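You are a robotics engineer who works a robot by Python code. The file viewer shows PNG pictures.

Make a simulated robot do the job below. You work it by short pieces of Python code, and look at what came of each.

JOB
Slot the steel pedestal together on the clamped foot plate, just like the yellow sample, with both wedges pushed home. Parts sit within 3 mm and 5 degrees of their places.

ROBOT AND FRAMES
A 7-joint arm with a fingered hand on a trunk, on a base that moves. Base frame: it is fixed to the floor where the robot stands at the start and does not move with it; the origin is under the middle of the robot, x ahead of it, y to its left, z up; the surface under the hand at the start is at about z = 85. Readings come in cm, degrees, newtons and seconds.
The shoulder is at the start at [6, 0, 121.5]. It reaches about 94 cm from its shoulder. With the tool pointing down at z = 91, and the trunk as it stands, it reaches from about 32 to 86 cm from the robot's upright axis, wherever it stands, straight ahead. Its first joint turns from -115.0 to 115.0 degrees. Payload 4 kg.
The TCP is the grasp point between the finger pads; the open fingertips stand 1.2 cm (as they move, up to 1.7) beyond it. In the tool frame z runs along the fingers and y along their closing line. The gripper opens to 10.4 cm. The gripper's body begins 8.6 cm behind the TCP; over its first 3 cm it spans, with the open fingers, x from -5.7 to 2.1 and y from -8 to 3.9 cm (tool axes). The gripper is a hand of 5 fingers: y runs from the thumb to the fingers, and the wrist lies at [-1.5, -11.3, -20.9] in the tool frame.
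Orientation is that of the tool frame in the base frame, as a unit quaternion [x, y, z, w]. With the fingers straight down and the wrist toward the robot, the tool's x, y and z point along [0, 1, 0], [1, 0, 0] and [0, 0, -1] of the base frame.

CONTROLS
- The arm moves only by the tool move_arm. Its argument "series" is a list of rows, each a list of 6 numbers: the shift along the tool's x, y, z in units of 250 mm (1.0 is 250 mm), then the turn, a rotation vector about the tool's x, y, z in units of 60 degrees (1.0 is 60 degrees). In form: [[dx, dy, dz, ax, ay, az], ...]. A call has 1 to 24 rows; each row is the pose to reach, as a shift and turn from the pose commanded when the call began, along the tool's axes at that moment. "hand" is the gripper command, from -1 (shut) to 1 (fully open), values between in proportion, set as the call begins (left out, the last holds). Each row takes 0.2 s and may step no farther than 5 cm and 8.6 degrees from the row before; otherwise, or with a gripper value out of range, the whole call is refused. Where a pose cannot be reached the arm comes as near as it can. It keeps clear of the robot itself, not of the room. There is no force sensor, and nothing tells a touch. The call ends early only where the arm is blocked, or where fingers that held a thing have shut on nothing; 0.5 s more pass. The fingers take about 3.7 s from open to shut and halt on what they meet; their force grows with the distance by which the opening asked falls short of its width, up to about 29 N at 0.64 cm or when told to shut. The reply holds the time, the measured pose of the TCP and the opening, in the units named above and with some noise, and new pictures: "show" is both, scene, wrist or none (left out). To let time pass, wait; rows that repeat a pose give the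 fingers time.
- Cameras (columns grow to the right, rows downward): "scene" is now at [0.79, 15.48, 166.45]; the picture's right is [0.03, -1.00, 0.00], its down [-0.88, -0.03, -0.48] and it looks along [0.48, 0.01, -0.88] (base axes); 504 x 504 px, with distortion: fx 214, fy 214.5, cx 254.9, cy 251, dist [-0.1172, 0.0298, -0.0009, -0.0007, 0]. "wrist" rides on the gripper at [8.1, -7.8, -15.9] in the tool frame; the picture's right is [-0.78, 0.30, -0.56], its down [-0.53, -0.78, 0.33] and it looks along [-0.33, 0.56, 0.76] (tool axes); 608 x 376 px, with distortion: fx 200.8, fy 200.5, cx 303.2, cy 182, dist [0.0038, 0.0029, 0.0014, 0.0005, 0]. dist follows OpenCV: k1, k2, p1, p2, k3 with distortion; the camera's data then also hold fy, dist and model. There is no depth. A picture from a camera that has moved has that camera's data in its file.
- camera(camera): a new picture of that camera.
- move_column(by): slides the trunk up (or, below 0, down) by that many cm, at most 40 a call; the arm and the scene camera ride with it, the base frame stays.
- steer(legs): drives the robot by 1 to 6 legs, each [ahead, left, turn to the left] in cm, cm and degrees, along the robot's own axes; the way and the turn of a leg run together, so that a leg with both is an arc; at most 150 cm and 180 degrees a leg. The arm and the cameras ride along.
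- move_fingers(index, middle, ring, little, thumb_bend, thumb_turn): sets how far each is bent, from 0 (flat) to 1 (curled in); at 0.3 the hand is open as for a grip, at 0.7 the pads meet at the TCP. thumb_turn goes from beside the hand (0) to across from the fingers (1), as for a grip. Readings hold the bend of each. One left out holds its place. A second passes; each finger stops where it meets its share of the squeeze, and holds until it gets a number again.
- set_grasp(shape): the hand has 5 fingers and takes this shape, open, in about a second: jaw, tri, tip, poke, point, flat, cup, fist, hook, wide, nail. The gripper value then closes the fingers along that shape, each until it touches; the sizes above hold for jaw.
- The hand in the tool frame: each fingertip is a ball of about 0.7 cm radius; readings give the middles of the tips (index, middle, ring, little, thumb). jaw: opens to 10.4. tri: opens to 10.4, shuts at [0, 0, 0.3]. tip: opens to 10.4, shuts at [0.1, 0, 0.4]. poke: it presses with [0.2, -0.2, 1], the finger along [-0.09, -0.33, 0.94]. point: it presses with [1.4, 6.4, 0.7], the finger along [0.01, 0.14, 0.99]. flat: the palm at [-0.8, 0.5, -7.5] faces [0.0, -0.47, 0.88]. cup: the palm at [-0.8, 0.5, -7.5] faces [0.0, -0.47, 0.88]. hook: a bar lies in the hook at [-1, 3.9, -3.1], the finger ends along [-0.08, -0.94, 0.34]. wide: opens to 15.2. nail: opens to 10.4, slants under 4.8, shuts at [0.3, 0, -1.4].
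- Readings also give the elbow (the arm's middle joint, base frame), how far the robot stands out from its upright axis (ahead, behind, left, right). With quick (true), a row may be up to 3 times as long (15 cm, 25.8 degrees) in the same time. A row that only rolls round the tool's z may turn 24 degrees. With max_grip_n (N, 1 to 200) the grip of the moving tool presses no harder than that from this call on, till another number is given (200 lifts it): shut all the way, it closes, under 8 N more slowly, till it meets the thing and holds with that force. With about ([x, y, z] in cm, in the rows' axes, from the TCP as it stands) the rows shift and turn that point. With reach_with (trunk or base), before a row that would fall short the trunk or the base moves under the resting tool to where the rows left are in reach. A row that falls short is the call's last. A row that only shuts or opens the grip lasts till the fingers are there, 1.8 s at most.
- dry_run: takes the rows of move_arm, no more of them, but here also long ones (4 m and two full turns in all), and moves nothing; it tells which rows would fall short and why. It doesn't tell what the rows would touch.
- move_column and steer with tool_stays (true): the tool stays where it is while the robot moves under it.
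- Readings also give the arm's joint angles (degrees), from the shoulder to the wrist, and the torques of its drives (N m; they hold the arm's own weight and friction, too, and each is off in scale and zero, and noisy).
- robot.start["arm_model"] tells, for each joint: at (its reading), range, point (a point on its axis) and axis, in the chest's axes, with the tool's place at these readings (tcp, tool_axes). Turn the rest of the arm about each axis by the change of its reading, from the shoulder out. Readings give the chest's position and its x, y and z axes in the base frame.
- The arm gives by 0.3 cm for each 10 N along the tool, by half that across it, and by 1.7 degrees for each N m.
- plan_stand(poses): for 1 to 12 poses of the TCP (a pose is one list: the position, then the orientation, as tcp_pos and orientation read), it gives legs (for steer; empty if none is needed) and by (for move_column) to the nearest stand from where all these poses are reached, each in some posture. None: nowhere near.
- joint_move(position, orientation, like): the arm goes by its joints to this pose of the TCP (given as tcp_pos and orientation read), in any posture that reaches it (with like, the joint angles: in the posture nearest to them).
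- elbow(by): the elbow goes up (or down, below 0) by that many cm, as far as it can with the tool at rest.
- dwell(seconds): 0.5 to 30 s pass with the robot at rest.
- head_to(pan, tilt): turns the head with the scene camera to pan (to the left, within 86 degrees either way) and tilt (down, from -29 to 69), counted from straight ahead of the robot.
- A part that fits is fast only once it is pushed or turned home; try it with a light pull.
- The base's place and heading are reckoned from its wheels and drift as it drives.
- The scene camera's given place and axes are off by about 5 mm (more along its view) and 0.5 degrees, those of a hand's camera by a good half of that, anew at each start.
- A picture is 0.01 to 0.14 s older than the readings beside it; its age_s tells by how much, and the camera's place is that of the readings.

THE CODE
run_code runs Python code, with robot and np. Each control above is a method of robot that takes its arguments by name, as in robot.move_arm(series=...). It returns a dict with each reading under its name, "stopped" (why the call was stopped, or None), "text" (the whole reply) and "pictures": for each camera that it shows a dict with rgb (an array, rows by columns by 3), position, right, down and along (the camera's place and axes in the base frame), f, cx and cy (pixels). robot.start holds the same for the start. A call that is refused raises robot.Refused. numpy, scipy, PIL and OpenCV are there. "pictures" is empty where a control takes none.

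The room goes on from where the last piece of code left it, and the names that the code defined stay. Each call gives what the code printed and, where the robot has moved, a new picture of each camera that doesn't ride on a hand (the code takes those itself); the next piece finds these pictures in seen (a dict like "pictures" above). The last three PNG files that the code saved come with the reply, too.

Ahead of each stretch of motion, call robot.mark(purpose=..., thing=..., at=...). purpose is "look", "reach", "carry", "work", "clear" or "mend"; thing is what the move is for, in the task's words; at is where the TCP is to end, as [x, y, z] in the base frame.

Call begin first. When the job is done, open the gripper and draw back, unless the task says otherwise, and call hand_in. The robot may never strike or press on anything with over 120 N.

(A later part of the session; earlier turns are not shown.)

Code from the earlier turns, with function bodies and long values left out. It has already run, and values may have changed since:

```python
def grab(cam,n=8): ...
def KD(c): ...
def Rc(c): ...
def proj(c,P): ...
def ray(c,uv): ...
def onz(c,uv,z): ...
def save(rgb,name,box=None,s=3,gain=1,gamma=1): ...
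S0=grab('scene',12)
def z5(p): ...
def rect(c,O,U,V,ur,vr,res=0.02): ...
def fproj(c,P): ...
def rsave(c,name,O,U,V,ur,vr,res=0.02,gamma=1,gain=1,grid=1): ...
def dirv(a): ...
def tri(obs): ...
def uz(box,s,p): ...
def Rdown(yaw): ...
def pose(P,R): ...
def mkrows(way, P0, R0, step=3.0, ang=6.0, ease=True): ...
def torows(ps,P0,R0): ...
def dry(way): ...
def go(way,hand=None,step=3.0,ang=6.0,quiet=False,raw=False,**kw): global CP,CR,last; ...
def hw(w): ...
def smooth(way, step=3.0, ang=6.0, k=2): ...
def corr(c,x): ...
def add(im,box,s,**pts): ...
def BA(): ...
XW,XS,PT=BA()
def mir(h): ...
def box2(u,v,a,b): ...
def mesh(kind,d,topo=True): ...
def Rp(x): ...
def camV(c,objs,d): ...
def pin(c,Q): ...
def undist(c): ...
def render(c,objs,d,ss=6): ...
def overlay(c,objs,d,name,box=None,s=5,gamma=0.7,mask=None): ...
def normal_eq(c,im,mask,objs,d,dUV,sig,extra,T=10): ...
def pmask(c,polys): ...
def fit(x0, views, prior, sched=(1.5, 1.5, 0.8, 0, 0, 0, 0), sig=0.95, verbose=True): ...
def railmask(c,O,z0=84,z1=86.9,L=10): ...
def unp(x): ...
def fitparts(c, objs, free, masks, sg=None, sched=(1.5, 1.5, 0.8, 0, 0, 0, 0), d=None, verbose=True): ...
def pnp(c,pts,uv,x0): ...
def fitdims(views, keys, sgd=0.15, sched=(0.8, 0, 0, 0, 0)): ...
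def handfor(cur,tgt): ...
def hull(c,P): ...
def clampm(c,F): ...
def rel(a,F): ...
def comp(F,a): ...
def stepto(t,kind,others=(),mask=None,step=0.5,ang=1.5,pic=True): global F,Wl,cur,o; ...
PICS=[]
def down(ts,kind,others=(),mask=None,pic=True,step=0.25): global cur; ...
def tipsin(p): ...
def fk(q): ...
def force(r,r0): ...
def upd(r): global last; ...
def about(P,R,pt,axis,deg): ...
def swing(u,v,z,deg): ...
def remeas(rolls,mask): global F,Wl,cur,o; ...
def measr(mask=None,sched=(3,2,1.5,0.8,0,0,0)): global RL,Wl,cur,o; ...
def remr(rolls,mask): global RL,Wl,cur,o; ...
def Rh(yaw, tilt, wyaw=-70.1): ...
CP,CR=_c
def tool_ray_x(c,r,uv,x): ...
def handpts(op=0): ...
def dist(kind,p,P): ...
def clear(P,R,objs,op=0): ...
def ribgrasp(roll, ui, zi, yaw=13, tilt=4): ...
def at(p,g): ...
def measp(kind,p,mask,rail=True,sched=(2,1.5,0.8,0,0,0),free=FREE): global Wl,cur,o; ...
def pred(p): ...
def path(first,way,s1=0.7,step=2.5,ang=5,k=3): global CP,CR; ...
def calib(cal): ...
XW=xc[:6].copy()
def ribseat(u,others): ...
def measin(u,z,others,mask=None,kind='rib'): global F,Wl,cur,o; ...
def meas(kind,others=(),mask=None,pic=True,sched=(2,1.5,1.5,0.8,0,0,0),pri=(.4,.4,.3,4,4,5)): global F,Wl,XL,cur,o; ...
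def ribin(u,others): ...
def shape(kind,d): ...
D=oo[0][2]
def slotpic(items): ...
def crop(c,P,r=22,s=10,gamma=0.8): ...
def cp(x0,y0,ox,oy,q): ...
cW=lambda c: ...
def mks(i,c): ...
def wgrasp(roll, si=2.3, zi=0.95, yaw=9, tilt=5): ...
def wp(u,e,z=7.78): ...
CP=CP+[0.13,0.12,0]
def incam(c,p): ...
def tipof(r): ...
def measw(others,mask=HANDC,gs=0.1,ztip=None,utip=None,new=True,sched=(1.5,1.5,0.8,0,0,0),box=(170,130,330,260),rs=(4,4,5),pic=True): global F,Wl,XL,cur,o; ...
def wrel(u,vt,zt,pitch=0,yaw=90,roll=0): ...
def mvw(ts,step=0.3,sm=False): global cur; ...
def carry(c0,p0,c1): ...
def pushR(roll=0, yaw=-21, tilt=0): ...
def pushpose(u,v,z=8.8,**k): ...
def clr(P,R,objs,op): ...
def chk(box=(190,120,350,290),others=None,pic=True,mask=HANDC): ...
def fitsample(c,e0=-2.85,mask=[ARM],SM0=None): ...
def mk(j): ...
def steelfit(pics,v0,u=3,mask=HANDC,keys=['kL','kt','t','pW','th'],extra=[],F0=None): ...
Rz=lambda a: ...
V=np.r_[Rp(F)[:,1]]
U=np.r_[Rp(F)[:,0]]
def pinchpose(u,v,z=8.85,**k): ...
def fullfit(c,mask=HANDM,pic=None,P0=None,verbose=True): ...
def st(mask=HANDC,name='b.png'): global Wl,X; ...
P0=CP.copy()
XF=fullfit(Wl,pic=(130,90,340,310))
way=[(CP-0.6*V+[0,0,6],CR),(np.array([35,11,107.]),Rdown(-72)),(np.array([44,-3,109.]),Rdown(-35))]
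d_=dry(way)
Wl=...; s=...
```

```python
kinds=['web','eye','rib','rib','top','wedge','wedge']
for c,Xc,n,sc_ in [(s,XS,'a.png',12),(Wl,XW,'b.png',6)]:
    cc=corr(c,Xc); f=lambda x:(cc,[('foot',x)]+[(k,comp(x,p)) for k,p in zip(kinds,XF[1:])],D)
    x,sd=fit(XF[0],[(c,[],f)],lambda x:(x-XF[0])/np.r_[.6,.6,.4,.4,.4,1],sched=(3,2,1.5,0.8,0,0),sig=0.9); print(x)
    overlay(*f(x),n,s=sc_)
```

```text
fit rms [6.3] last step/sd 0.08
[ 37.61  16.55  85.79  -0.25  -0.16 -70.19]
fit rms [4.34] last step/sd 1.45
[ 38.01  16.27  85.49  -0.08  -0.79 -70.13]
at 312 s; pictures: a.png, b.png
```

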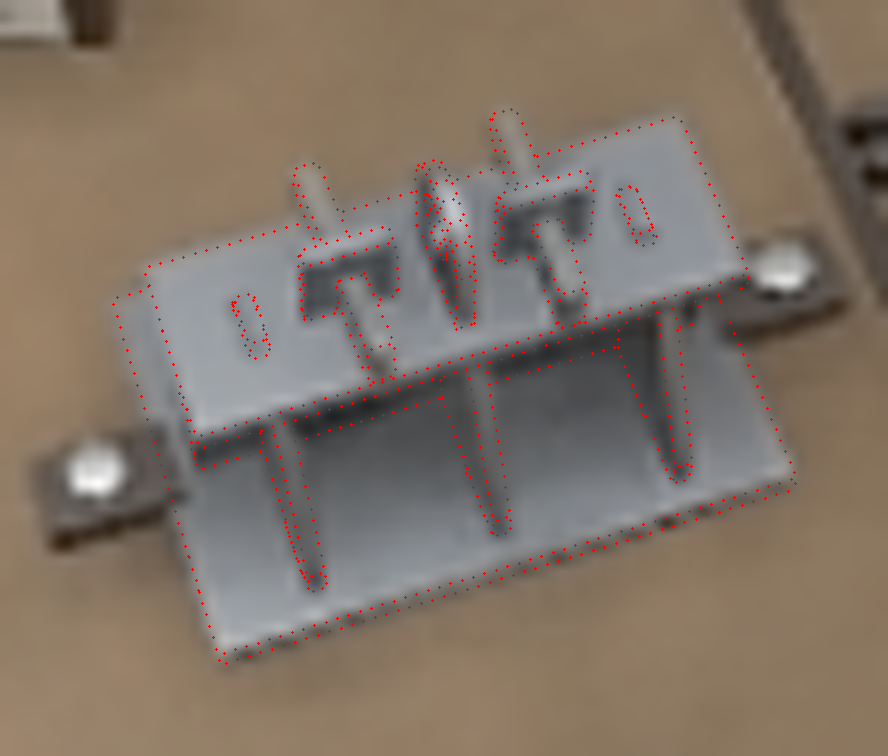

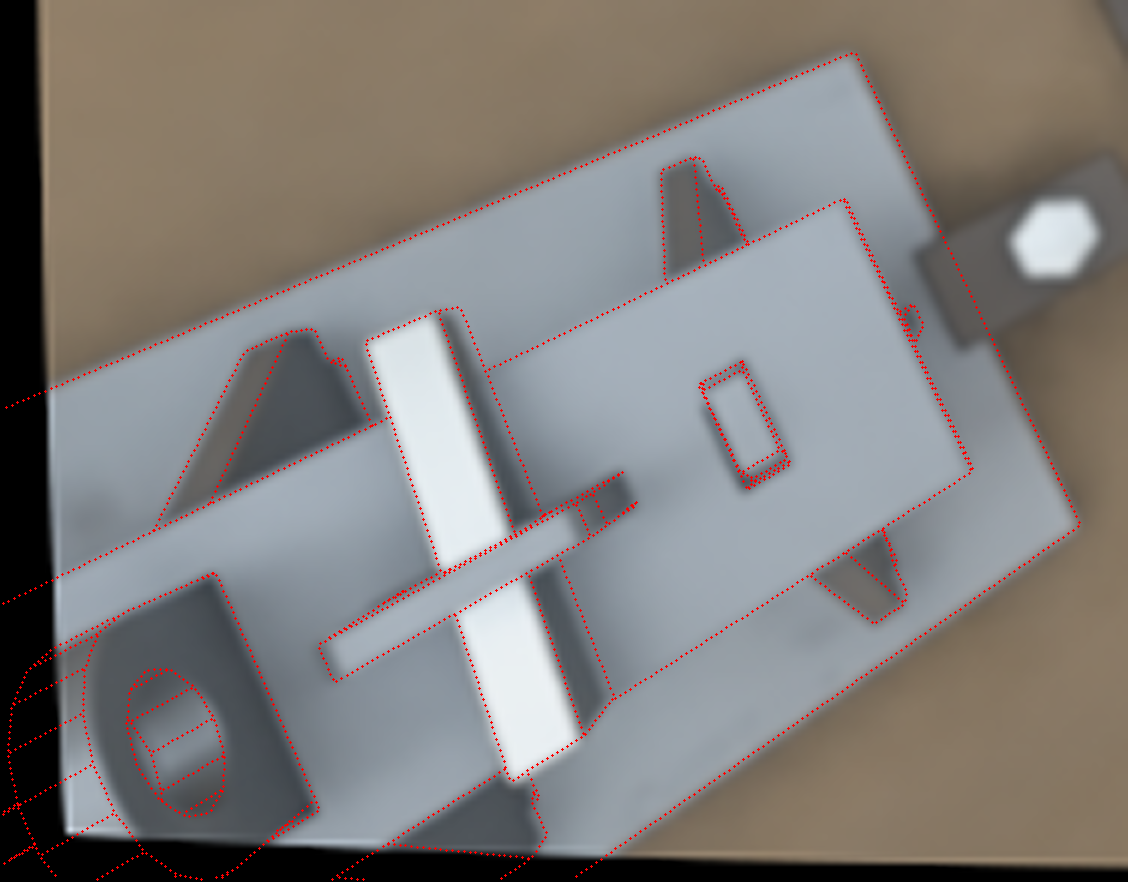

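Request:
hand_in()

```text
Handed in.
```

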